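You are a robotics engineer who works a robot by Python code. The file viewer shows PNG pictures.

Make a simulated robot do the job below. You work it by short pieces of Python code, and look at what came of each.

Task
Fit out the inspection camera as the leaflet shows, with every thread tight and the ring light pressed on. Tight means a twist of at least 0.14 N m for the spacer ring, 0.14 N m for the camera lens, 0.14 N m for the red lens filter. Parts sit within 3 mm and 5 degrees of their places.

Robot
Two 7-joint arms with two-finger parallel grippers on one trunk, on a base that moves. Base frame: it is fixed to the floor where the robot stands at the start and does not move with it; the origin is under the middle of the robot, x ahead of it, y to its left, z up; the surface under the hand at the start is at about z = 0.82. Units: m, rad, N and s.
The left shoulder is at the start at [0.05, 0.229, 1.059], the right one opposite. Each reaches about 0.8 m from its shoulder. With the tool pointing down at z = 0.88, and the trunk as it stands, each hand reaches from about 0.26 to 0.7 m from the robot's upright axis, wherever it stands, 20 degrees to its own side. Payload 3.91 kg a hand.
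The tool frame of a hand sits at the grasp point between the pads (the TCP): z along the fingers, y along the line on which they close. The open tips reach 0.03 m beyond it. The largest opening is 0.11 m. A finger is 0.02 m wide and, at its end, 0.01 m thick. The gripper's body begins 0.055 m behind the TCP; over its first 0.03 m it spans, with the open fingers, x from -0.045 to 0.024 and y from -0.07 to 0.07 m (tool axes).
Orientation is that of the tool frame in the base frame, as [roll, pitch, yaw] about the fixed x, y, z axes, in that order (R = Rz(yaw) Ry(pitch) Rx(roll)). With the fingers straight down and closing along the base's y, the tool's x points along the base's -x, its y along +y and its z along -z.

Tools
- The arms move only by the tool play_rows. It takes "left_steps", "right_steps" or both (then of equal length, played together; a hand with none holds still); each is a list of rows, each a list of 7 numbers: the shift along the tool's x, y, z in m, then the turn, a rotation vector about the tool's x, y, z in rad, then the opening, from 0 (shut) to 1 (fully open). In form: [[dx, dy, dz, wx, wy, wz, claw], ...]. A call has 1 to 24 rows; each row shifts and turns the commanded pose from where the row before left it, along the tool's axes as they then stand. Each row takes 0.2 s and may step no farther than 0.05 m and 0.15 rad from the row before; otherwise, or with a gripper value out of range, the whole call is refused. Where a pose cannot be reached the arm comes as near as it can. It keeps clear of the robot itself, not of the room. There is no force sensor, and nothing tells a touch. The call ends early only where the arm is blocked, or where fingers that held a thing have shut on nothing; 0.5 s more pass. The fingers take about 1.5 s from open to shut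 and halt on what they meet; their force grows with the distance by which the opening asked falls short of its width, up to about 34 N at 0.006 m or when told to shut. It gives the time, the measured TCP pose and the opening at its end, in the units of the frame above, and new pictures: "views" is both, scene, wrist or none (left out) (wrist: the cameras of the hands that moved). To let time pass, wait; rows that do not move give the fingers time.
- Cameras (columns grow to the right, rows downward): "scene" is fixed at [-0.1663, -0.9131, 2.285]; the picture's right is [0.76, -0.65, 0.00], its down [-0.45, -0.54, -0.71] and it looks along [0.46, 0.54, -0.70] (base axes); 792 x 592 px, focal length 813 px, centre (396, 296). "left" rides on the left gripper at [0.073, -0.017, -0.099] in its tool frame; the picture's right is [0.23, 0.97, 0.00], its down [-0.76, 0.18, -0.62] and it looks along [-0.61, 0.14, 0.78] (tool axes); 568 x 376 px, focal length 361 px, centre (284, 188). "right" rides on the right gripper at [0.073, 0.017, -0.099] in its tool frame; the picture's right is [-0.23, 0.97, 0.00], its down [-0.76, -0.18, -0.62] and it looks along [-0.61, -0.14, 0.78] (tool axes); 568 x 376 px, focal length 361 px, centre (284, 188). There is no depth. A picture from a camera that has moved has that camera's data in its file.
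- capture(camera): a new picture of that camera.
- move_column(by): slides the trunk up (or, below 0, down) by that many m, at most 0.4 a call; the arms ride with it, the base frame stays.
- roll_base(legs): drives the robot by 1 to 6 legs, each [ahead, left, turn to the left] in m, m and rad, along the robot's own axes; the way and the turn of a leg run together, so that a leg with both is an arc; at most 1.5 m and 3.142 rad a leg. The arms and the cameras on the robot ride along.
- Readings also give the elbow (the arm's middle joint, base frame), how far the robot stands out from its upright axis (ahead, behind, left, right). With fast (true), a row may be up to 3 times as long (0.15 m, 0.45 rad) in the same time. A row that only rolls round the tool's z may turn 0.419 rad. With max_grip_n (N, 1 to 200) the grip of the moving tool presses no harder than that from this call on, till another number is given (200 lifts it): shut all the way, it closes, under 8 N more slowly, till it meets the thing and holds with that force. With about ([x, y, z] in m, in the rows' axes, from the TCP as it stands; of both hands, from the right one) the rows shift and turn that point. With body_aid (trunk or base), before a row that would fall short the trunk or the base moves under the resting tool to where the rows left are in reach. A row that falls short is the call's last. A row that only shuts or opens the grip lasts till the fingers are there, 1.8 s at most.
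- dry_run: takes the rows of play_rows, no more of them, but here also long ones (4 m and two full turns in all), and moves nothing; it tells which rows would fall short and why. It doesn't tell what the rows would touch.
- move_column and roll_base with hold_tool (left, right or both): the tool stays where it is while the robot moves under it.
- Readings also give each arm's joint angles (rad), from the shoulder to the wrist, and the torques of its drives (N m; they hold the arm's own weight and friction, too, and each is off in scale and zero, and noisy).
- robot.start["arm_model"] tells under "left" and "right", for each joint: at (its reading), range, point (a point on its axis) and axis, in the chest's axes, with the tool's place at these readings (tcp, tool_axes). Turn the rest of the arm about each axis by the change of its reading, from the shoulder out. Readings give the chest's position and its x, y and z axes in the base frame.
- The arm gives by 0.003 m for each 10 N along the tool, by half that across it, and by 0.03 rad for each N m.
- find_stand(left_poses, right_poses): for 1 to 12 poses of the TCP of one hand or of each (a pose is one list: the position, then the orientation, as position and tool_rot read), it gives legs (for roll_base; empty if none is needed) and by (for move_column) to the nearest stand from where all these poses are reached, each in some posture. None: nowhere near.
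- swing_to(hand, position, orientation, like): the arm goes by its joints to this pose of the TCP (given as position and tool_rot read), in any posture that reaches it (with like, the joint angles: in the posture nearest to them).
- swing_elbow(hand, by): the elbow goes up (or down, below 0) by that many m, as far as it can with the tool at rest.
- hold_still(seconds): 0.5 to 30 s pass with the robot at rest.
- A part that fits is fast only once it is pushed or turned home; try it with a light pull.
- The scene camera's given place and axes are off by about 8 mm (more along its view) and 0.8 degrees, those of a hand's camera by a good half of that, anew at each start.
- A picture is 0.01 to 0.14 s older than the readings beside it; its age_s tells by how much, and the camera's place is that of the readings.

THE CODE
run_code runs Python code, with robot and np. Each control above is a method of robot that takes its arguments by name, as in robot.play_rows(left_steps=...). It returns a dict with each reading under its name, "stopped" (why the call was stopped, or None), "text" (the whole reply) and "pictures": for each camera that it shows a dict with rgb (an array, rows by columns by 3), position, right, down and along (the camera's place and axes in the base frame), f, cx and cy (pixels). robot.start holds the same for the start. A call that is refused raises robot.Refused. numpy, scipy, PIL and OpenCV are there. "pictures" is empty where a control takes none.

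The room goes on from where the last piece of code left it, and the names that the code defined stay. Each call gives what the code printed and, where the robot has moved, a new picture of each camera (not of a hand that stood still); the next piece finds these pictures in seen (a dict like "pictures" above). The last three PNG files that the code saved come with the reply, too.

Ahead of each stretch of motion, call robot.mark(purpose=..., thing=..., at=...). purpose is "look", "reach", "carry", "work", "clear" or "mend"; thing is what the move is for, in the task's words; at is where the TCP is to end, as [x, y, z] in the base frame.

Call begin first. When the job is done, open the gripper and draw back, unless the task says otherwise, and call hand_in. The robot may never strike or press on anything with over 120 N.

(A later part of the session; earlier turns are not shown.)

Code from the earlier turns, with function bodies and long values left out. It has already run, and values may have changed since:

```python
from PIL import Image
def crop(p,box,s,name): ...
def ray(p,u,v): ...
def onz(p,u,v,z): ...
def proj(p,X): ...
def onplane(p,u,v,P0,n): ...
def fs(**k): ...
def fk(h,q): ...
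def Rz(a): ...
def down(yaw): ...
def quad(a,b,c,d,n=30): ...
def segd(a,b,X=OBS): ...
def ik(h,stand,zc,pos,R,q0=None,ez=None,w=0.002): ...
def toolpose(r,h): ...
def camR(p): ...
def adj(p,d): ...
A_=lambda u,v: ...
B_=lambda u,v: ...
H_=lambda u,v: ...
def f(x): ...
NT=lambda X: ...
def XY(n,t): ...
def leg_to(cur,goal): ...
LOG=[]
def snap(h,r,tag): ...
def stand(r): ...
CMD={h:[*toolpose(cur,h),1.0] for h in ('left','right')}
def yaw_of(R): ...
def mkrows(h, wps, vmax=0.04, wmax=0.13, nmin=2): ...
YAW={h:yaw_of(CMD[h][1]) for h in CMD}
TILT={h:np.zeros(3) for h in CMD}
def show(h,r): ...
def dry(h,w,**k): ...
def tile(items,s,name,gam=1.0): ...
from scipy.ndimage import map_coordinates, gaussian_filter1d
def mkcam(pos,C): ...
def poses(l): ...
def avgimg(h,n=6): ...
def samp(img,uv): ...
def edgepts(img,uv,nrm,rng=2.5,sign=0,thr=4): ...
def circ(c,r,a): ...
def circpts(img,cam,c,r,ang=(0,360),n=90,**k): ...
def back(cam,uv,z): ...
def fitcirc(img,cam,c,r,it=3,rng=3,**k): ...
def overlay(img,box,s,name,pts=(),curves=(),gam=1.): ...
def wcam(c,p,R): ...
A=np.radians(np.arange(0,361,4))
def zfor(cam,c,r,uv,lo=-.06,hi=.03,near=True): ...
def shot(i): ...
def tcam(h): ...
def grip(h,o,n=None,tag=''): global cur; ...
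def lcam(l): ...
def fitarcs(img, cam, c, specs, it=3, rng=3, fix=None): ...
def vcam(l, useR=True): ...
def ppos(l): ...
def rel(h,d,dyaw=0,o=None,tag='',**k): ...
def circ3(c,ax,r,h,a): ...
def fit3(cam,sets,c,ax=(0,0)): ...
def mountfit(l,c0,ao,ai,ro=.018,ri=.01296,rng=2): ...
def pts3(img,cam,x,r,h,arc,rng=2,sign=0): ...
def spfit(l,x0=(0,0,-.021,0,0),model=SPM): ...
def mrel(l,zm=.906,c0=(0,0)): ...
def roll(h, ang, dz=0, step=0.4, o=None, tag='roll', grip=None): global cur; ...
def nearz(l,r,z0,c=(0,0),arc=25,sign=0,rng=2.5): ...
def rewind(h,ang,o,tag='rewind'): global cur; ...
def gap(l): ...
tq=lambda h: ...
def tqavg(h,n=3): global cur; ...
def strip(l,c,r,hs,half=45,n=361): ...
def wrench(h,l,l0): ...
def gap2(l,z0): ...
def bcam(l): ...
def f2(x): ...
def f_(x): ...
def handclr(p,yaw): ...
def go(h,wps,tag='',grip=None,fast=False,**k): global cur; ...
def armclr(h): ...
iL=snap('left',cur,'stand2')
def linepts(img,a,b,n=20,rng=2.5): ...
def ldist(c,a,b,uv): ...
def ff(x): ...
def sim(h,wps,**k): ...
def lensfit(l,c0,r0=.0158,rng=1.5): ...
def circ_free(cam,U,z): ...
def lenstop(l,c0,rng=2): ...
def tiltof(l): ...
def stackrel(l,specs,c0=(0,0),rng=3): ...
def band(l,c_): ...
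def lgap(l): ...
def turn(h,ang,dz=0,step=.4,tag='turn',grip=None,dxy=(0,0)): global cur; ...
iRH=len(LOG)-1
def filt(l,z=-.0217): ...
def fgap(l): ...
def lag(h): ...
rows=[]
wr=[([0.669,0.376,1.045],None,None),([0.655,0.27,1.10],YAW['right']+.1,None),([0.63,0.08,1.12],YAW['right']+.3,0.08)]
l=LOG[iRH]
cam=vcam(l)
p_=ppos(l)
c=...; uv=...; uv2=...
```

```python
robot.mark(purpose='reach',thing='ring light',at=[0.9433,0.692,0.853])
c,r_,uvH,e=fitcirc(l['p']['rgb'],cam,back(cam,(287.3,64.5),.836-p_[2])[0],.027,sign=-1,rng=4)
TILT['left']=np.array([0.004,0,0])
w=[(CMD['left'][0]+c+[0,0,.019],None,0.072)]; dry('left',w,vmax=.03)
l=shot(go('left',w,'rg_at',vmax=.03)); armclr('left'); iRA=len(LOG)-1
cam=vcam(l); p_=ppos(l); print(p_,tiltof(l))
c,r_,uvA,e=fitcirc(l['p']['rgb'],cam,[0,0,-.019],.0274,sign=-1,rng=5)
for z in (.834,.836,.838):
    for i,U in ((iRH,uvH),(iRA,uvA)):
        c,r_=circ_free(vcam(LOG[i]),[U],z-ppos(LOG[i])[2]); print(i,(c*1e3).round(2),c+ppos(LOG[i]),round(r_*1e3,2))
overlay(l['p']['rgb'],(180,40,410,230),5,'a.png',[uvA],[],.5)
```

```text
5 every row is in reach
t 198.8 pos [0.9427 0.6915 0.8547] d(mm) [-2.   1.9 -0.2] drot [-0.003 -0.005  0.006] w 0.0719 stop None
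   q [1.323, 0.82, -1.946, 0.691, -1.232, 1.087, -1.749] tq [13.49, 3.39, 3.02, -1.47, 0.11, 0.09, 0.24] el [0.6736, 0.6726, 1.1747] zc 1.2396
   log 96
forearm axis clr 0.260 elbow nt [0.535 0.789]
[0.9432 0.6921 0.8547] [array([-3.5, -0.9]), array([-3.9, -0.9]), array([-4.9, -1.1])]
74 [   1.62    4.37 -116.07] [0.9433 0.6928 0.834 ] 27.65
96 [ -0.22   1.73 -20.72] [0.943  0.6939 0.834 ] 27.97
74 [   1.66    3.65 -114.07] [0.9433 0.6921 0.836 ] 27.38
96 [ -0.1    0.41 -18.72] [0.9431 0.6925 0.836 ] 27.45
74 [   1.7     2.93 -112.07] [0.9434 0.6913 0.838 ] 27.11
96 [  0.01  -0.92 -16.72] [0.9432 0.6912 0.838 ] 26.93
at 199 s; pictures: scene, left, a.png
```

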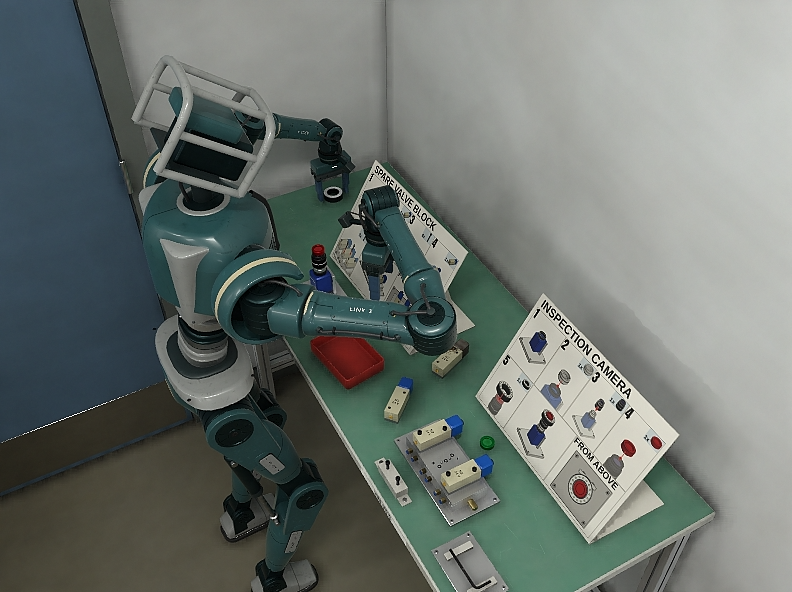

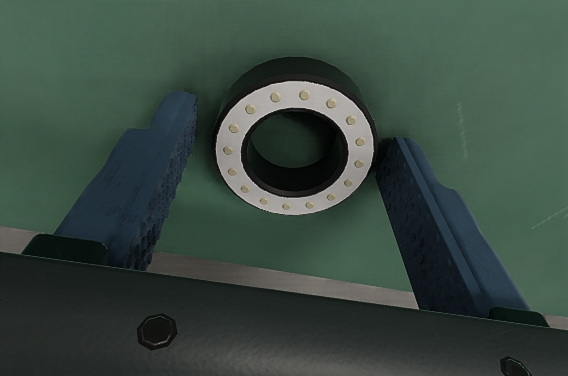

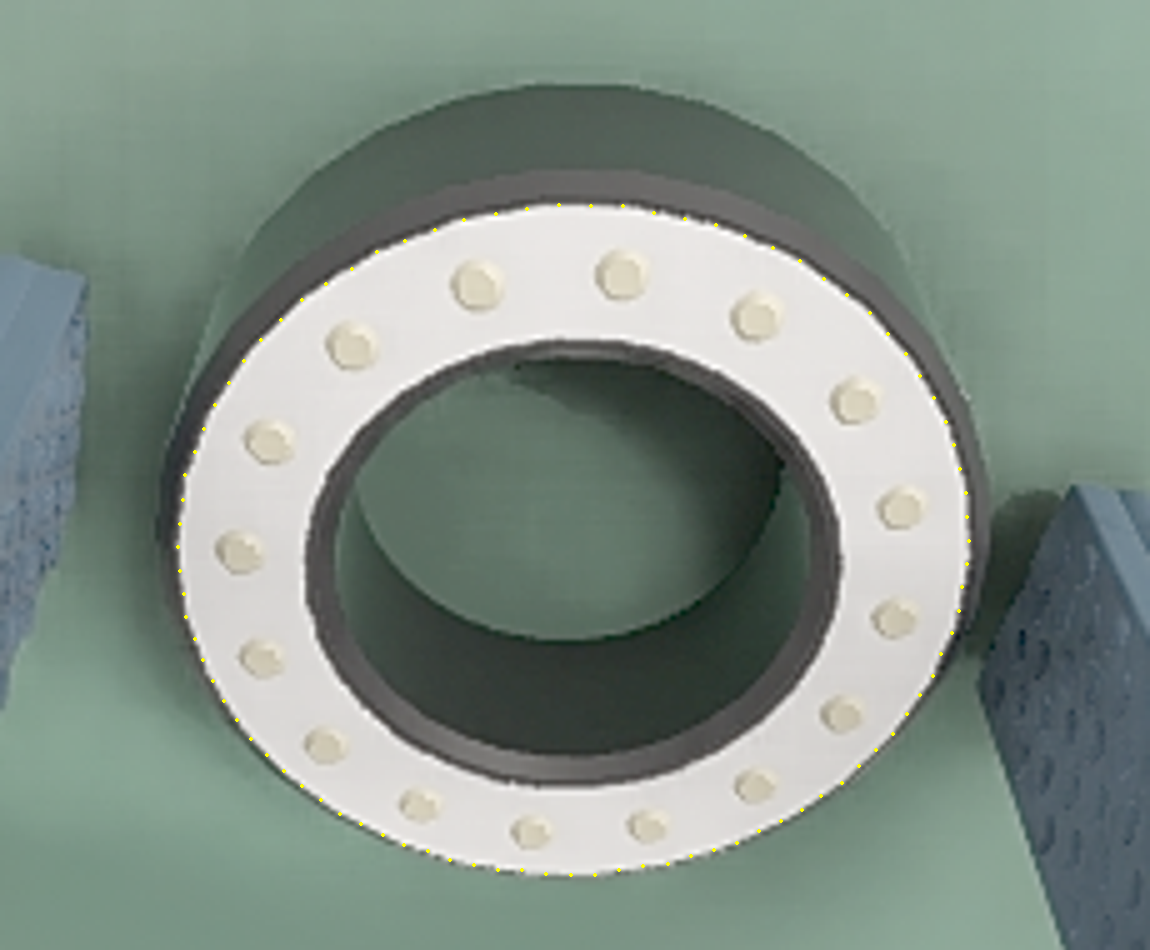

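```python
TILT['left']=np.array([0.004,0.003,0])
rel('left',[0,0,-2.5],o=0.066,tag='rg_low')
l=shot(grip('left',0,200,'rg_grip')); iRG=len(LOG)-1
def ringfit(l,z=-.0157):
    cam=vcam(l); c,r_,uv,e=fitcirc(l['p']['rgb'],cam,[0,0,z],.0273,sign=-1,rng=4); c2,r2,uv2,e2=fitcirc(l['p']['rgb'],cam,c,r_*.68,sign=1,rng=3)
    x,e=fit3(cam,[(uv,.02732,0),(uv2,.02732*r2/r_,0)],c); cs=cam['position']+(c-cam['position'])*.02732/r_
    print('ring top',(cs*1e3).round(2),cs+ppos(l),'free fit',(x[:3]*1e3).round(2),'tilt',np.degrees(x[3:]).round(2)); return cs,[uv,uv2]
ringfit(LOG[iRA],-.018); cR,U=ringfit(l)
a=np.linspace(0,2*np.pi,720,endpoint=False); g=samp(l['p']['rgb'],proj(vcam(l),circ(cR+[0,0,.0003],.023,a))); g=g[:,0]-g[:,2]
ph=-np.angle((g*np.exp(-16j*a)).sum())/16; print('LED phase',np.degrees(ph))
X=back(bcam(LOG[53]),np.array([(302,372),(776,357)])/5+[180,0],.826); pa=np.arctan2(*(X[1]-X[0])[[1,0]]); print('plate axis',np.degrees(pa))
dy=(pa-ph+np.pi/16)%(np.pi/8)-np.pi/16; print(np.degrees(dy))
TILT['left']=np.array([0.002,0.003,0])
w=[([0.942,0.686,0.93],None,None),([0.87,0.59,1.07],None,None),([0.76,0.455,1.105],None,None),([0.6695,0.3775,1.10],1.38+dy,None)]
sim('left',w,vmax=.038)
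```

```text
t 199.5 pos [0.944  0.6905 0.8535] d(mm) [-0.7  0.9  1.1] drot [ 0.005 -0.001  0.005] w 0.0658 stop None
   q [1.319, 0.808, -1.948, 0.674, -1.23, 1.094, -1.751] tq [12.94, 2.63, 3.7, -1.59, 0.23, 0.08, 0.17] el [0.6786, 0.6701, 1.1724] zc 1.2395
   log 97
t 200.6 pos [0.944  0.6905 0.8535] d(mm) [-0.7  0.9  1.1] drot [ 0.    -0.001  0.007] w 0.0565 stop None
   q [1.319, 0.808, -1.948, 0.674, -1.23, 1.094, -1.752] tq [13.43, 3.09, 3.34, -1.71, 0.18, 0.12, 0.17] el [0.6786, 0.6701, 1.1724] zc 1.2395
   log 98
ring top [ -0.08   0.07 -18.21] [0.9431 0.6922 0.8365] free fit [ -0.1    0.1  -18.29] tilt [ 0.17 -0.12]
ring top [ -0.21   0.77 -16.7 ] [0.944  0.6917 0.8365] free fit [ -0.22   0.81 -16.77] tilt [ 0.12 -0.05]
LED phase -4.194430915461471
plate axis -11.670314705693235
-7.475883790231765
max step 0.04 0.045
1 [0.944 0.688 0.902] [ 1.45  0.9  -1.97  0.85 -1.29  1.16 -1.67] 0.000 el [0.524 0.806] 1.207 fore 0.264 hand 0.122
3 [0.935 0.676 0.968] [ 1.63  0.99 -1.98  1.05 -1.36  1.28 -1.55] 0.000 el [0.503 0.825] 1.242 fore 0.265 hand 0.115
5 [0.906 0.637 1.03 ] [ 1.8   1.09 -1.97  1.34 -1.42  1.4  -1.36] 0.000 el [0.477 0.841] 1.268 fore 0.255 hand 0.106
7 [0.87 0.59 1.07] [ 1.9   1.13 -1.95  1.58 -1.43  1.5  -1.15] 0.000 el [0.462 0.847] 1.281 fore 0.247 hand 0.099
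9 [0.831 0.539 1.09 ] [ 1.95  1.12 -1.93  1.79 -1.41  1.53 -0.94] 0.000 el [0.461 0.846] 1.29 fore 0.241 hand 0.083
11 [0.784 0.481 1.103] [ 1.99  1.07 -1.9   1.98 -1.37  1.54 -0.7 ] 0.000 el [0.472 0.838] 1.301 fore 0.249 hand 0.106
13 [0.735 0.431 1.105] [ 2.    0.98 -1.87  2.15 -1.34  1.5  -0.47] 0.000 el [0.492 0.822] 1.313 fore 0.270 hand 0.134
15 [0.684 0.388 1.102] [ 2.    0.86 -1.84  2.28 -1.31  1.44 -0.32] 0.000 el [0.517 0.798] 1.325 fore 0.295 hand 0.166
16 [0.67  0.378 1.1  ] [ 2.    0.82 -1.83  2.31 -1.31  1.43 -0.27] 0.000 el [0.526 0.789] 1.329 fore 0.302 hand 0.175
17 every row is in reach
at 201 s; pictures: scene, left
```

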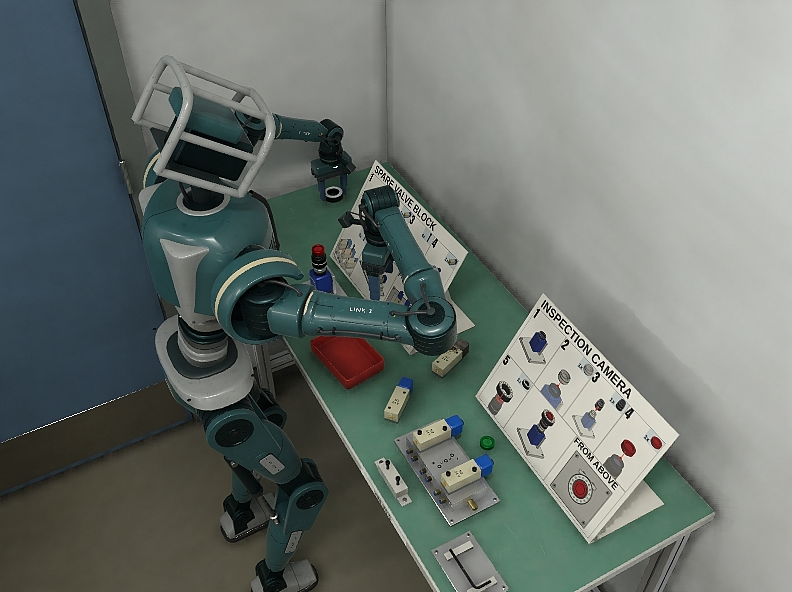

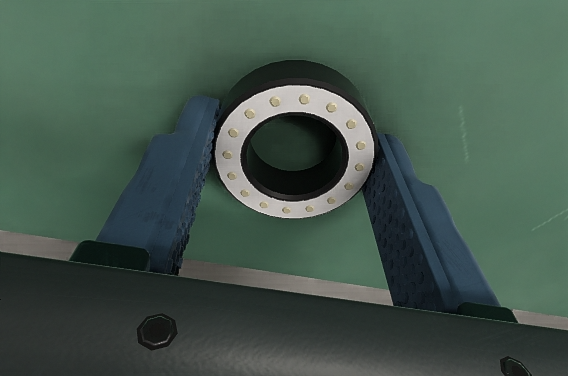

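```python
robot.mark(purpose='carry',thing='ring light',at=[0.6697,0.377,0.99])
w=[([0.942,0.686,0.93],None,None),([0.87,0.59,1.06],None,None),([0.76,0.455,1.085],None,None),([0.675,0.381,1.055],1.38+dy,None),([0.6688,0.3767,1.02],None,None)]
rows,_,_=mkrows('left',w,vmax=.036); print(np.linalg.norm(np.array(rows)[:,:3],axis=1).max())
l=shot(go('left',w,'rg_near',vmax=.036)); lfree=l
cam=vcam(l); p_=ppos(l); print(p_,tiltof(l)); cR,U=ringfit(l)
Us=stackrel(l,[(.0185,.963-.0283,50,-1),(.0185,.963-.0253,50,1),(.0185,.963-.040,35,1),(.016,.9062,40,-1)],c0=(0,.0008),rng=2)
overlay(l['p']['rgb'],(190,0,400,200),6,'a.png',Us,[proj(cam,circ(np.array([0,.0008,.9737-p_[2]]),.016,A))],.5)
```

```text
0.04082968702662701
t 204.6 pos [0.6698 0.3762 1.0218] d(mm) [ 1.  -0.5  1.8] drot [0.003 0.    0.009] w 0.0565 stop None
   q [1.868, 0.775, -2.0, 2.318, -1.559, 1.272, -0.202] tq [10.13, 0.01, 5.14, 0.44, 0.15, 0.16, 0.21] el [0.68, 0.6612, 1.2981] zc 1.2393
   log 99
[0.67   0.3763 1.0213] [array([ 1. , -5.2]), array([ 1.3, -3.2]), array([ 3.1, -5.2])]
ring top [ -0.14   0.73 -16.8 ] [0.6698 0.3771 1.0045] free fit [ -0.14   0.7  -16.71] tilt [-0.15 -0.04]
0.0185 0.9347 [ -1.42   0.7  -86.57] 14 0.28
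0.0185 0.9377 [  0.81   0.39 -83.57] 26 0.044
0.0185 0.9229999999999999 [  3.14  -1.56 -98.27] 15 0.326
0.016 0.9062 [   0.79    0.43 -115.07] 19 0.087
at 205 s; pictures: scene, left, a.png
```

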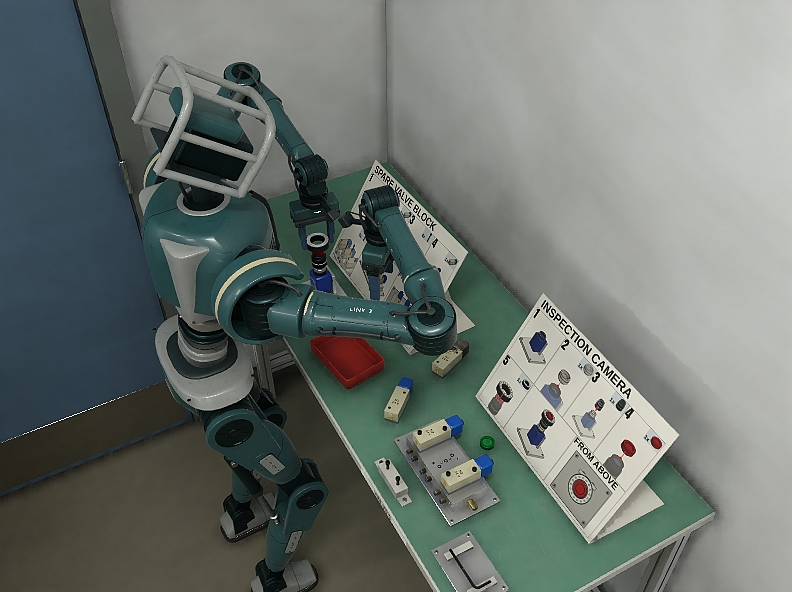

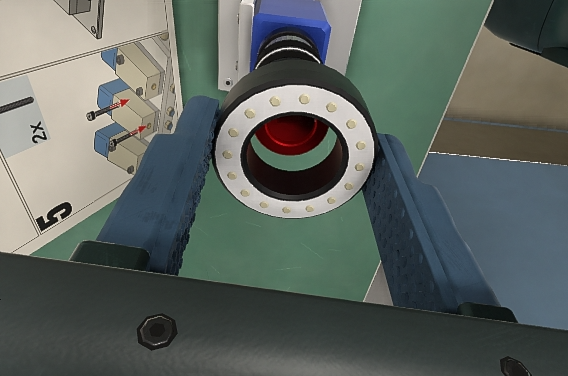

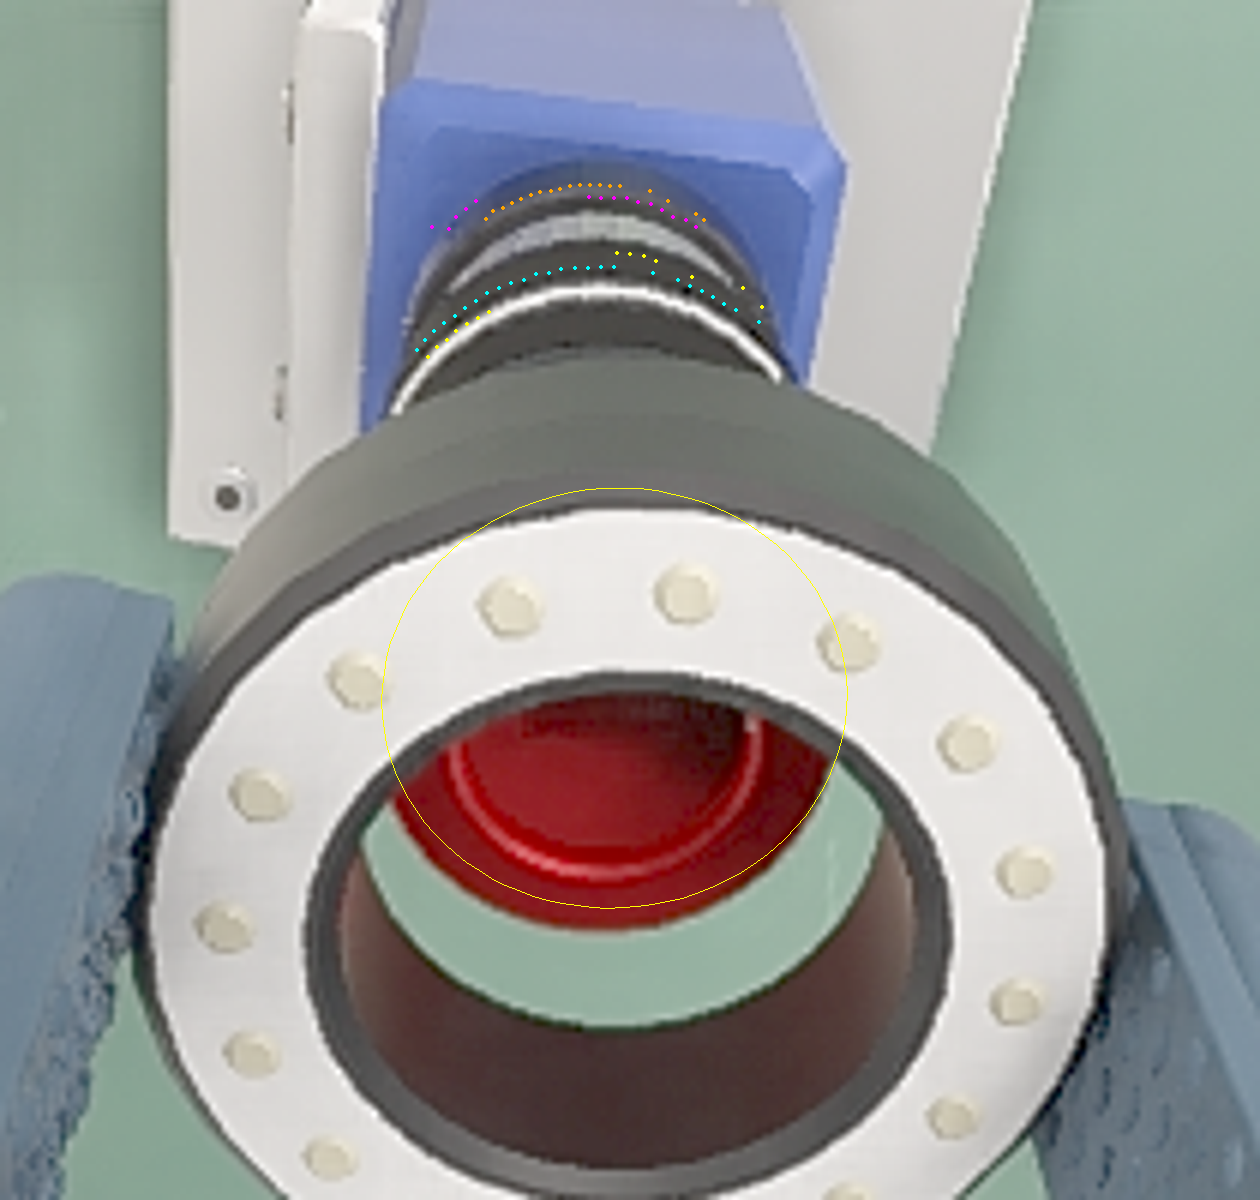

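```python
def ftop(l,c0,arc=60,rng=2.5):
    c,rs,U,e=fitarcs(l['p']['rgb'],vcam(l),[*c0,.9737-ppos(l)[2]],[(.0159,0,[(180-arc,180+arc)],0)],rng=rng,fix=True); print('filter',(c*1e3).round(2),e); return c,U
LS2=[(.0185,.963-.0283,50,-1),(.0185,.963-.0253,50,1),(.0185,.963-.040,35,1),(.016,.9062,40,-1)]
Us=stackrel(l,LS2,c0=(.0005,.0026),rng=1.8); cF,U=ftop(l,(.0005,.0026))
cb,rs,Ub,e=fitarcs(l['p']['rgb'],cam,cR+[0,0,-.018],[(.0165,0,[(105,255)],0)],rng=3); print('bore bottom',cb*1e3,rs)
overlay(l['p']['rgb'],(190,0,400,200),6,'a.png',Us+U+Ub,[],.5)
```

```text
0.0185 0.9347 [  0.84   2.59 -86.57] 33 0.087
0.0185 0.9377 [  0.82   2.71 -83.57] 33 0.055
0.0185 0.9229999999999999 [  0.93   2.64 -98.27] 23 0.045
0.016 0.9062 [   0.85    2.91 -115.07] 26 0.044
filter [  0.82   3.01 -47.57] 0.03775989416315503
bore bottom [ -0.0932   1.4085 -34.8013] [0.0168]
at 205 s; pictures: a.png
```

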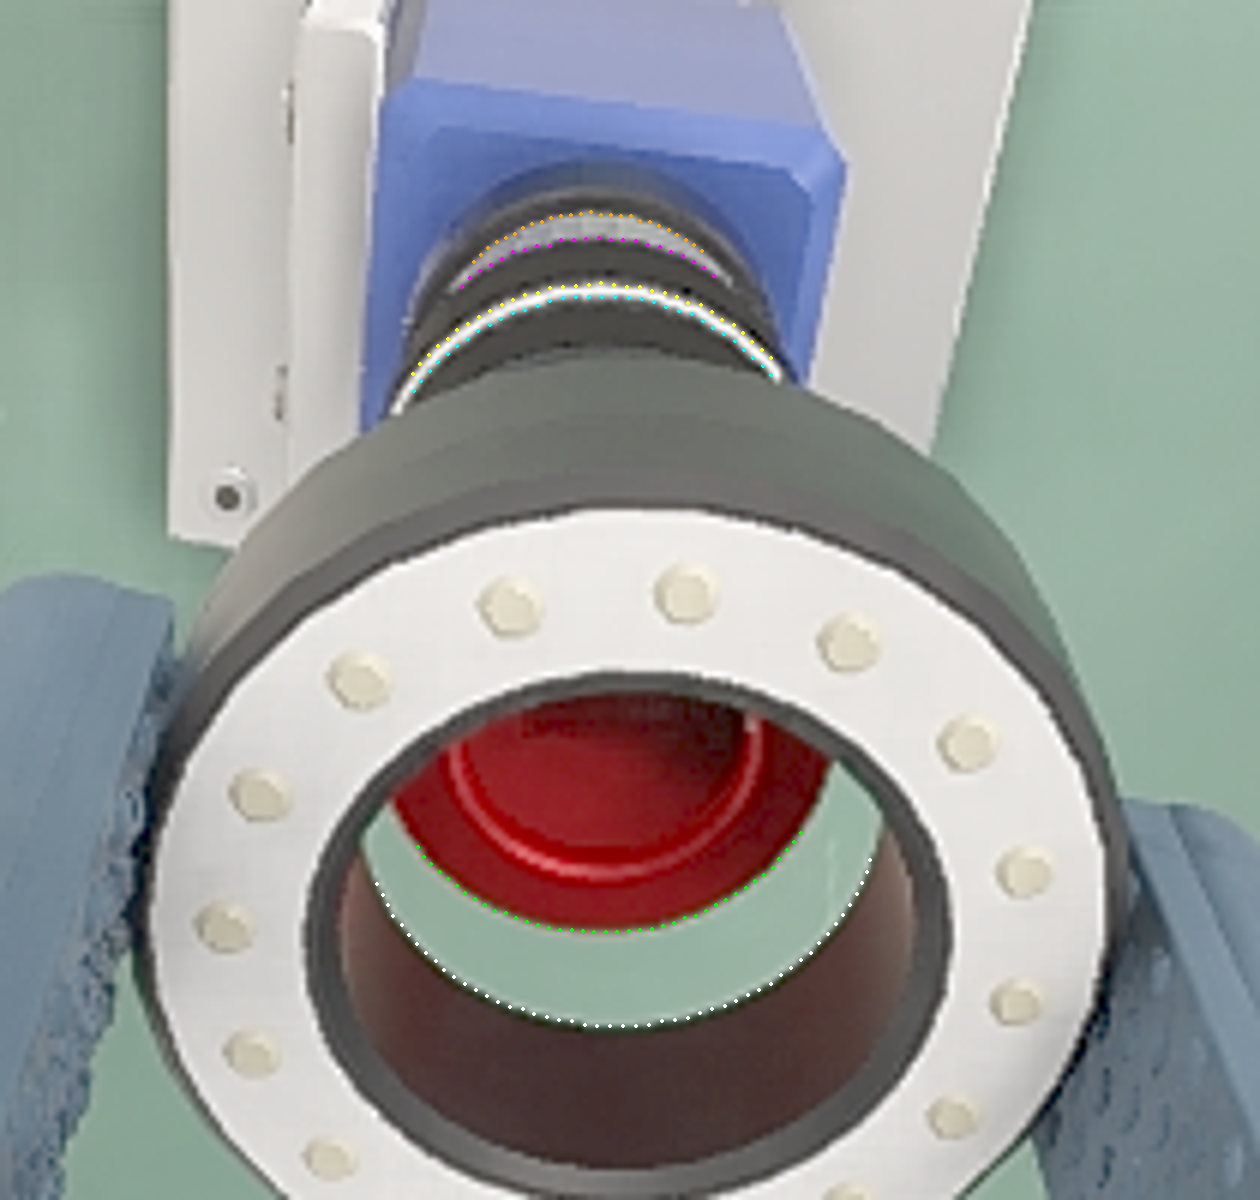

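```python
TILT['left']=np.array([0.001,0.002,0])
l=rel('left',[.95,1.9,-10.8],tag='rg_mouth',vmax=.005); lfree=l
cam=vcam(l); p_=ppos(l); print(p_,tiltof(l)); cR,U=ringfit(l)
Us=stackrel(l,LS2,c0=(0,.0008),rng=2); cF,U=ftop(l,(0,.001),arc=45,rng=2)
overlay(l['p']['rgb'],(190,20,400,220),6,'a.png',Us+U,[],.5)
```

```text
t 205.7 pos [0.6705 0.379  1.0115] d(mm) [0.8 0.4 2.3] drot [0.002 0.002 0.009] w 0.0565 stop None
   q [1.845, 0.778, -2.016, 2.309, -1.592, 1.258, -0.208] tq [9.49, 0.62, 5.06, 0.43, 0.12, 0.07, 0.15] el [0.6826, 0.6621, 1.2896] zc 1.2392
   log 100
[0.6713 0.3786 1.011 ] [array([ 1.9, -3. ]), array([ 0.4, -1.9]), array([ 3.8, -3.3])]
ring top [ -0.13   0.74 -16.88] [0.6712 0.3793 0.9942] free fit [ -0.14   0.67 -16.72] tilt [-0.25 -0.02]
0.0185 0.9347 [ -1.35   0.62 -76.34] 33 0.064
0.0185 0.9377 [ -1.39   0.7  -73.34] 32 0.033
0.0185 0.9229999999999999 [ -1.4    0.59 -88.04] 23 0.038
0.016 0.9062 [  -1.4     0.89 -104.84] 26 0.042
filter [ -1.42   0.92 -37.34] 0.038978112460140435
at 206 s; pictures: scene, left, a.png
```

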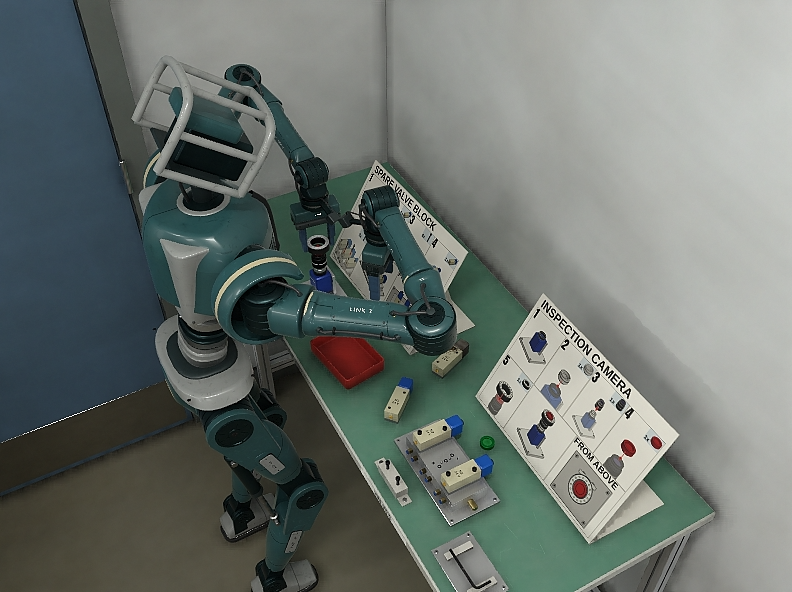

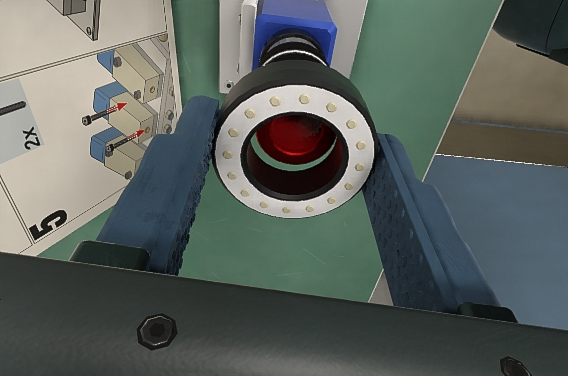

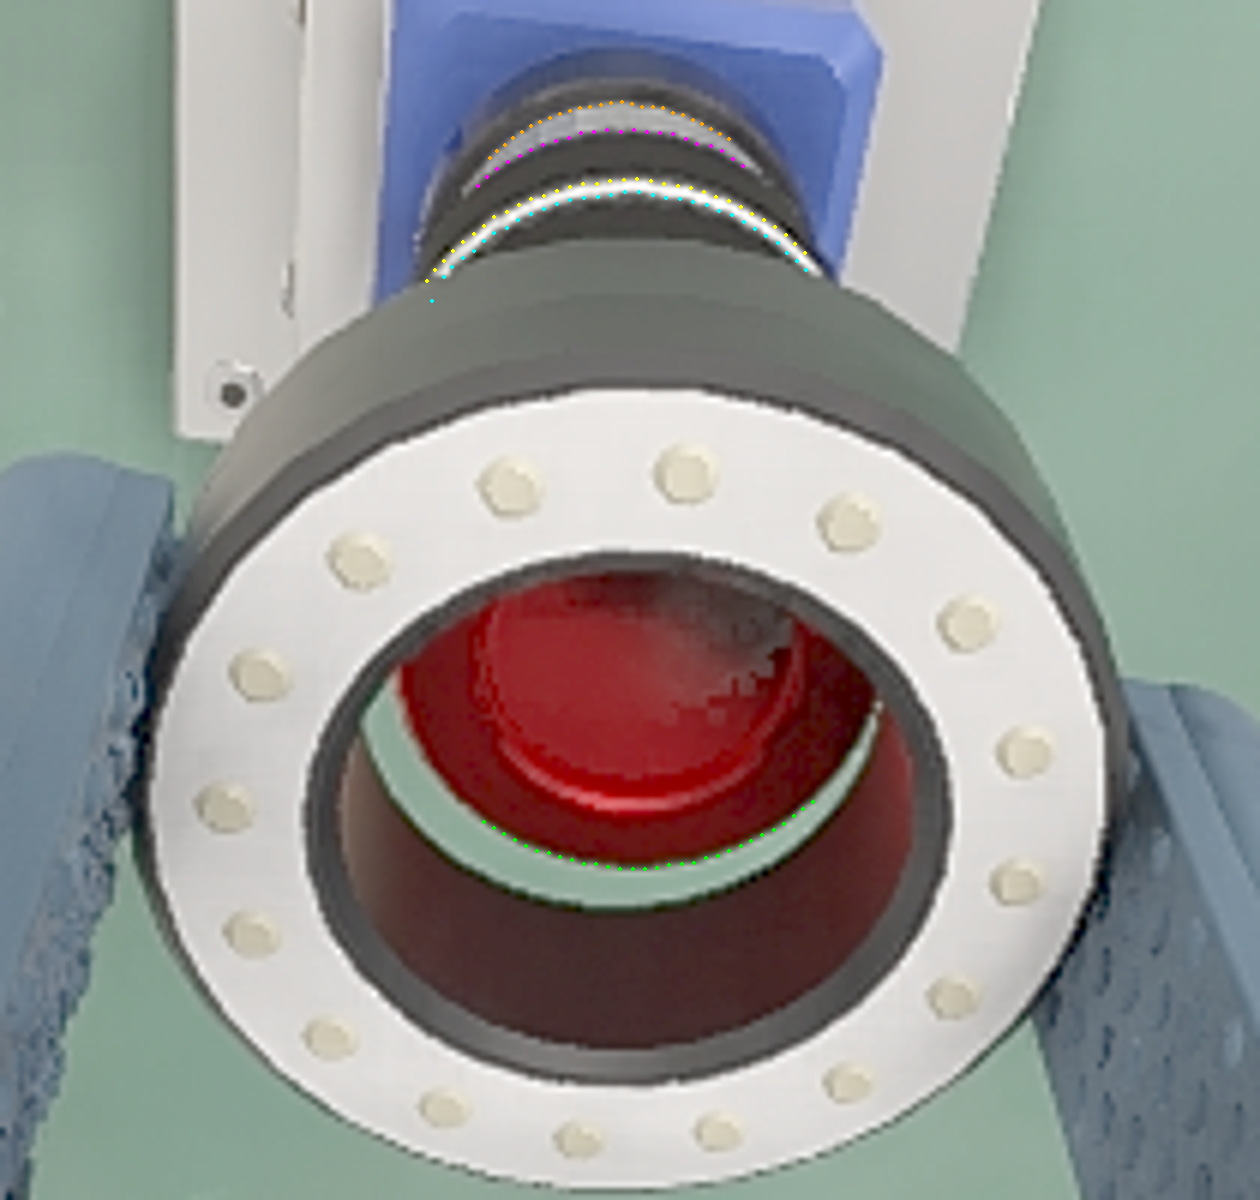

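```python
l=rel('left',[-1.1,0,-1.2],tag='rg_mouth2'); lfree=l
cR,U=ringfit(l); Us=stackrel(l,LS2,c0=(0,.0008),rng=2); cF,U=ftop(l,(0,.001),arc=45,rng=1.5)
err=(cF-cR)[:2]*1e3; print(err)
if np.abs(err).max()<.45:
    l=rel('left',[err[0]*.6,(err[1]-.1)*.6,-6],tag='rg_in',vmax=.003); print(ppos(l),wrench('left',l,lfree)); cR,U=ringfit(l); Us=stackrel(l,LS2[2:],c0=(0,.0008),rng=2)
overlay(l['p']['rgb'],(190,20,400,220),6,'a.png',Us,[],.5)
```

```text
t 206.2 pos [0.6686 0.3785 1.0095] d(mm) [-0.  -0.1  1.5] drot [ 0.004 -0.001  0.007] w 0.0565 stop None
   q [1.841, 0.777, -2.018, 2.314, -1.597, 1.258, -0.201] tq [9.38, 0.72, 4.65, 0.18, 0.2, 0.02, 0.19] el [0.6835, 0.6612, 1.2941] zc 1.2392
   log 101
ring top [ -0.13   0.74 -16.82] [0.6694 0.3794 0.9924] free fit [ -0.14   0.7  -16.72] tilt [-0.16 -0.04]
0.0185 0.9347 [ -0.01   0.75 -74.57] 33 0.049
0.0185 0.9377 [ -0.09   0.75 -71.57] 31 0.041
0.0185 0.9229999999999999 [ -0.02   0.72 -86.27] 23 0.046
0.016 0.9062 [  -0.01    1.06 -103.07] 26 0.047
filter [ -0.03   0.79 -35.57] 0.04115477365099207
[0.093  0.0532]
t 207.3 pos [0.6704 0.3787 1.0032] d(mm) [1.7 0.1 1.2] drot [0.004 0.001 0.009] w 0.0565 stop None
   q [1.827, 0.773, -2.028, 2.309, -1.618, 1.25, -0.195] tq [9.74, -0.3, 5.06, 0.49, 0.13, 0.08, 0.2] el [0.6809, 0.6606, 1.2913] zc 1.2392
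   log 102
[0.6704 0.3787 1.0027] [-0.9 -2.9  0.3]
ring top [ -0.15   0.74 -16.78] [0.6703 0.3795 0.9859] free fit [ -0.16   0.71 -16.72] tilt [-0.1 -0. ]
0.0185 0.9229999999999999 [  0.01   0.43 -79.7 ] 23 0.019
0.016 0.9062 [  0.01   0.76 -96.5 ] 26 0.04
at 207 s; pictures: scene, left, a.png
```

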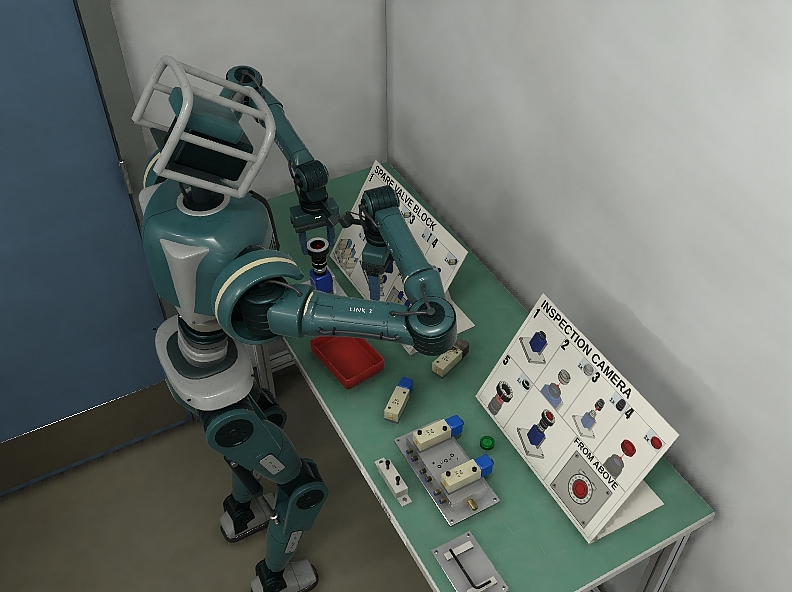

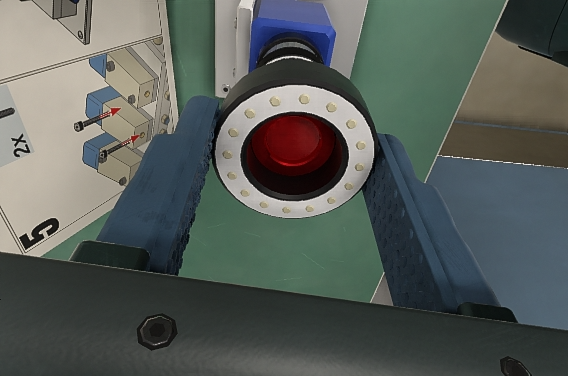

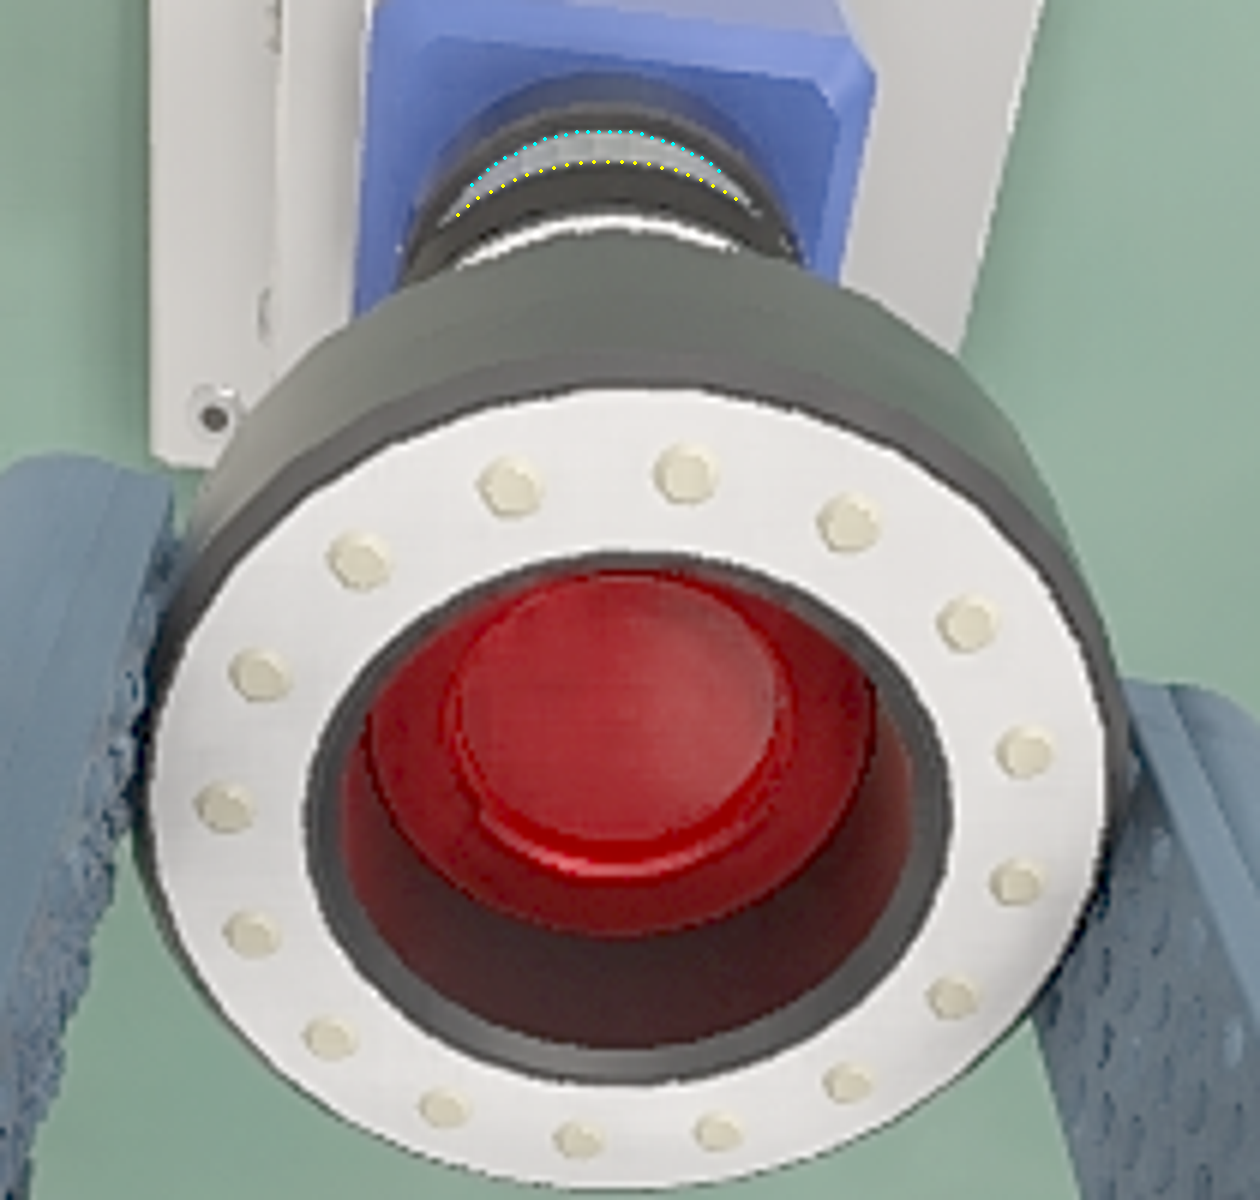

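```python
robot.mark(purpose='work',thing='ring light',at=[0.6697,0.378,0.986])
lfree=l
def rstate(l):
    F=wrench('left',l,lfree); print('ppos',ppos(l),'cmd z %.4f'%l['cmd'][0][2],'F',F); cR,U=ringfit(l,-.0165); return F,cR
l=rel('left',[0,-.1,-12],tag='press1',vmax=.004); F,cR=rstate(l)
if F[2]>-18:
    l=rel('left',[0,0,-5],tag='press2',vmax=.003); F,cR=rstate(l)
overlay(l['p']['rgb'],(190,20,400,220),6,'a.png',[],[],.5)
```

```text
t 208.6 pos [0.6694 0.3781 0.9919] d(mm) [ 0.7 -0.4  1.9] drot [ 0.004 -0.001  0.009] w 0.0565 stop None
   q [1.799, 0.766, -2.042, 2.302, -1.655, 1.234, -0.187] tq [9.62, 0.12, 4.71, 0.82, 0.1, 0.09, 0.09] el [0.6877, 0.6601, 1.2846] zc 1.2392
   log 103
ppos [0.6704 0.378  0.992 ] cmd z 0.9900 F [-0.8  2.2  1. ]
ring top [ -0.11   0.72 -16.81] [0.6703 0.3787 0.9751] free fit [ -0.13   0.68 -16.71] tilt [-0.18 -0.11]
t 209.4 pos [0.669  0.3776 0.9885] d(mm) [ 0.3 -0.9  3.5] drot [ 0.004 -0.001  0.009] w 0.0565 stop None
   q [1.787, 0.763, -2.047, 2.297, -1.669, 1.227, -0.183] tq [8.74, -0.17, 4.65, 0.8, 0.11, 0.06, 0.2] el [0.6877, 0.6607, 1.2818] zc 1.2393
   log 104
ppos [0.6703 0.378  0.9877] cmd z 0.9850 F [-1.   0.  -1.9]
ring top [ -0.1    0.73 -16.82] [0.6702 0.3788 0.9708] free fit [ -0.12   0.75 -16.77] tilt [-0.11 -0.15]
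at 209 s; pictures: scene, left, a.png
```

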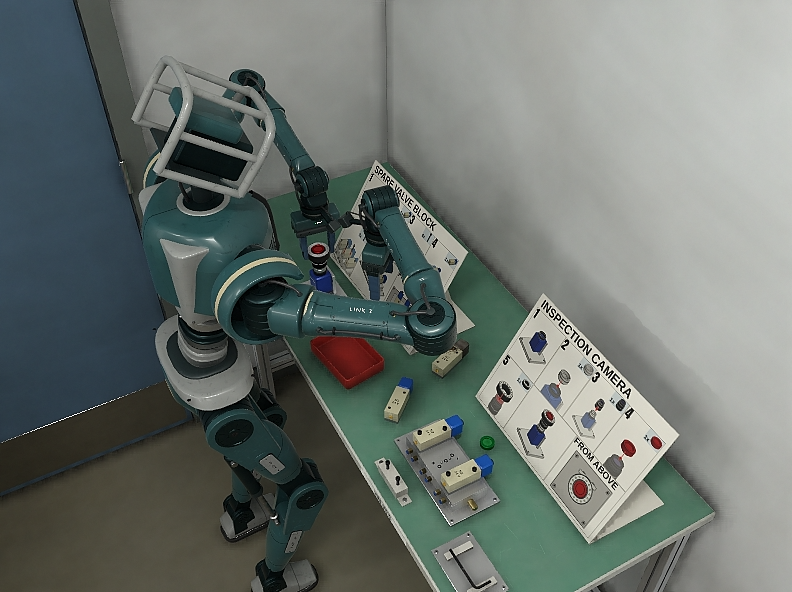

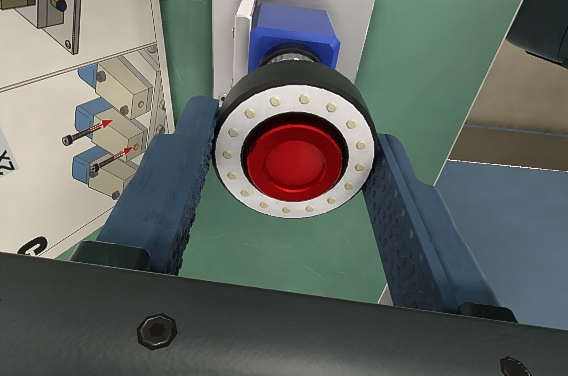

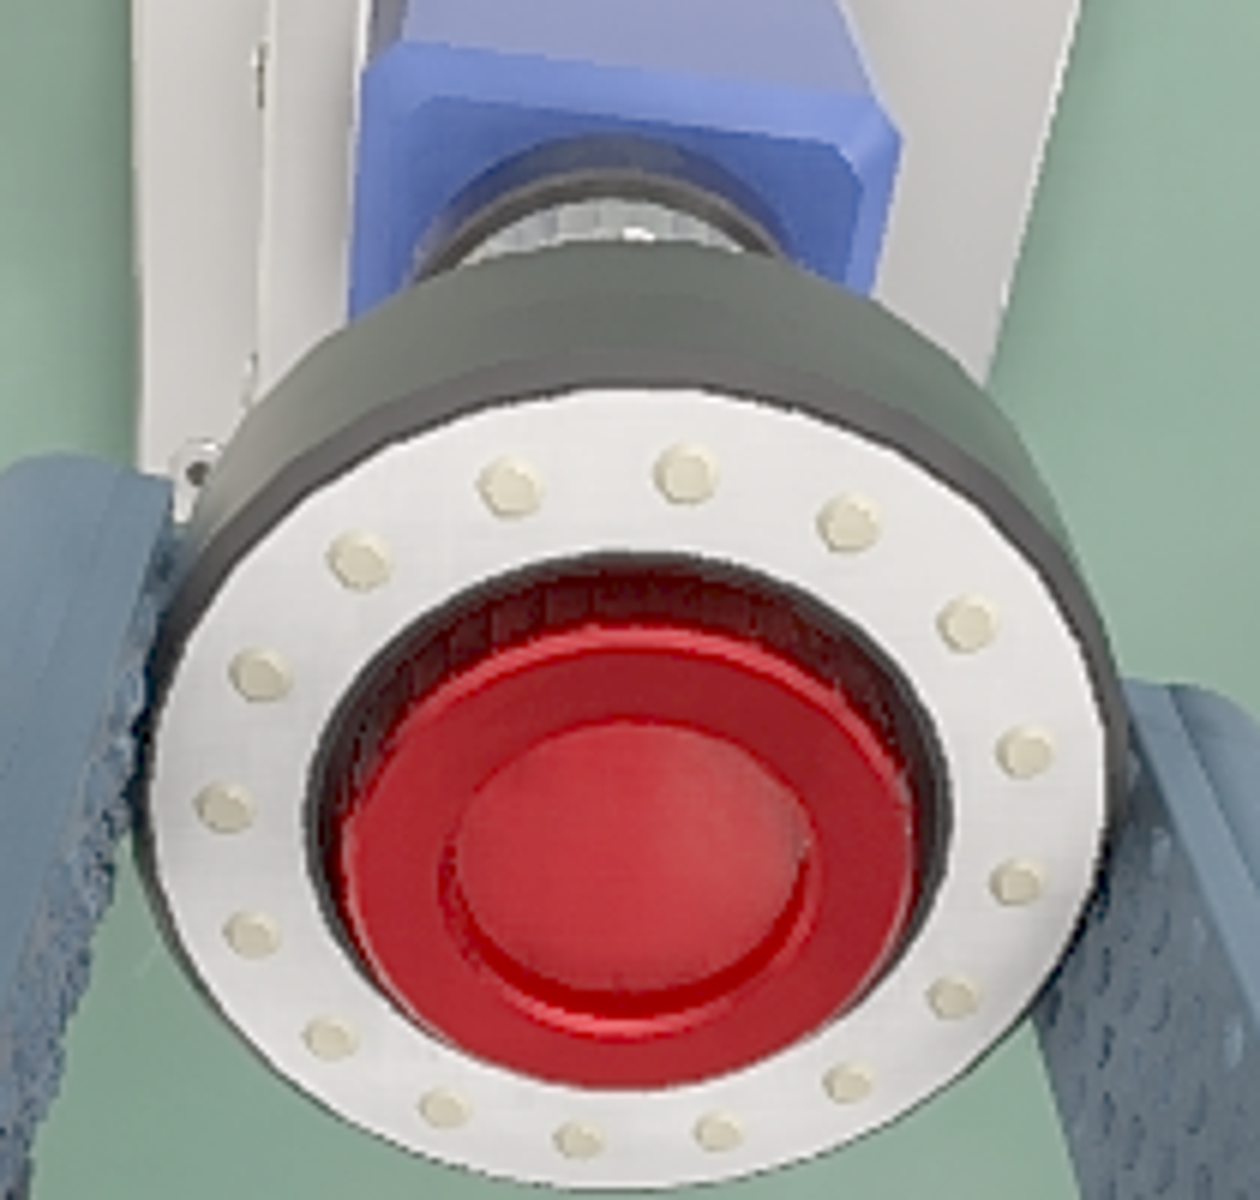

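```python
def proud(l,cR,g=3.):
    cam=vcam(l); best=None
    for g in np.arange(1,9,1.):
        c,rs,U,e=fitarcs(l['p']['rgb'],cam,cR+[0,0,g*1e-3],[(.0159,0,[(150,210)],0)],rng=2,fix=True,it=1) if False else (None,)*4
    a0=np.arctan2(*(cam['position']-cR)[[1,0]]); hs=np.arange(-.002,.012,.0001)
    v=np.array([samp(l['p']['rgb'],proj(cam,circ(cR+[0,0,h],.0159,a0+np.pi+np.linspace(-.3,.3,11)))).mean(0)[1] for h in hs])
    h=hs[np.argmax(gaussian_filter1d(v,2,order=1))]; print('filter proud %.1f mm'%(h*1e3)); return h
proud(l,cR)
l=rel('left',[0,0,-5],tag='press3',vmax=.003); F,cR=rstate(l); proud(l,cR)
l=rel('left',[0,0,-4],tag='press4',vmax=.003); F,cR=rstate(l); proud(l,cR)
overlay(l['p']['rgb'],(190,20,400,220),6,'a.png',[],[],.5)
```

```text
filter proud 3.6 mm
t 210.3 pos [0.6691 0.3774 0.9866] d(mm) [ 0.4 -1.1  6.6] drot [ 0.005 -0.001  0.009] w 0.0565 stop None
   q [1.784, 0.761, -2.049, 2.295, -1.674, 1.229, -0.183] tq [5.57, -0.72, 2.58, 0.23, 0.03, -0.31, 0.15] el [0.6889, 0.6595, 1.2792] zc 1.2406
   log 105
ppos [0.6692 0.3774 0.9868] cmd z 0.9800 F [ -0.2  -3.  -14.5]
ring top [ -0.09   0.72 -16.74] [0.6691 0.3781 0.9701] free fit [ -0.1    0.8  -16.79] tilt [-0.01 -0.19]
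filter proud 4.2 mm
t 211.0 pos [0.6692 0.3774 0.9864] d(mm) [ 0.5 -1.1 10.4] drot [ 0.004 -0.001  0.007] w 0.0568 stop None
   q [1.782, 0.764, -2.047, 2.295, -1.674, 1.227, -0.187] tq [3.61, -0.62, 1.1, 0.53, 0.04, -0.68, 0.13] el [0.6894, 0.6576, 1.2801] zc 1.2406
   log 106
ppos [0.6695 0.3773 0.9871] cmd z 0.9760 F [ -1.3  -2.4 -19.9]
ring top [ -0.1    0.59 -16.55] [0.6694 0.3779 0.9705] free fit [ -0.1    0.65 -16.59] tilt [0.   0.01]
filter proud 4.2 mm
at 211 s; pictures: scene, a.png
```

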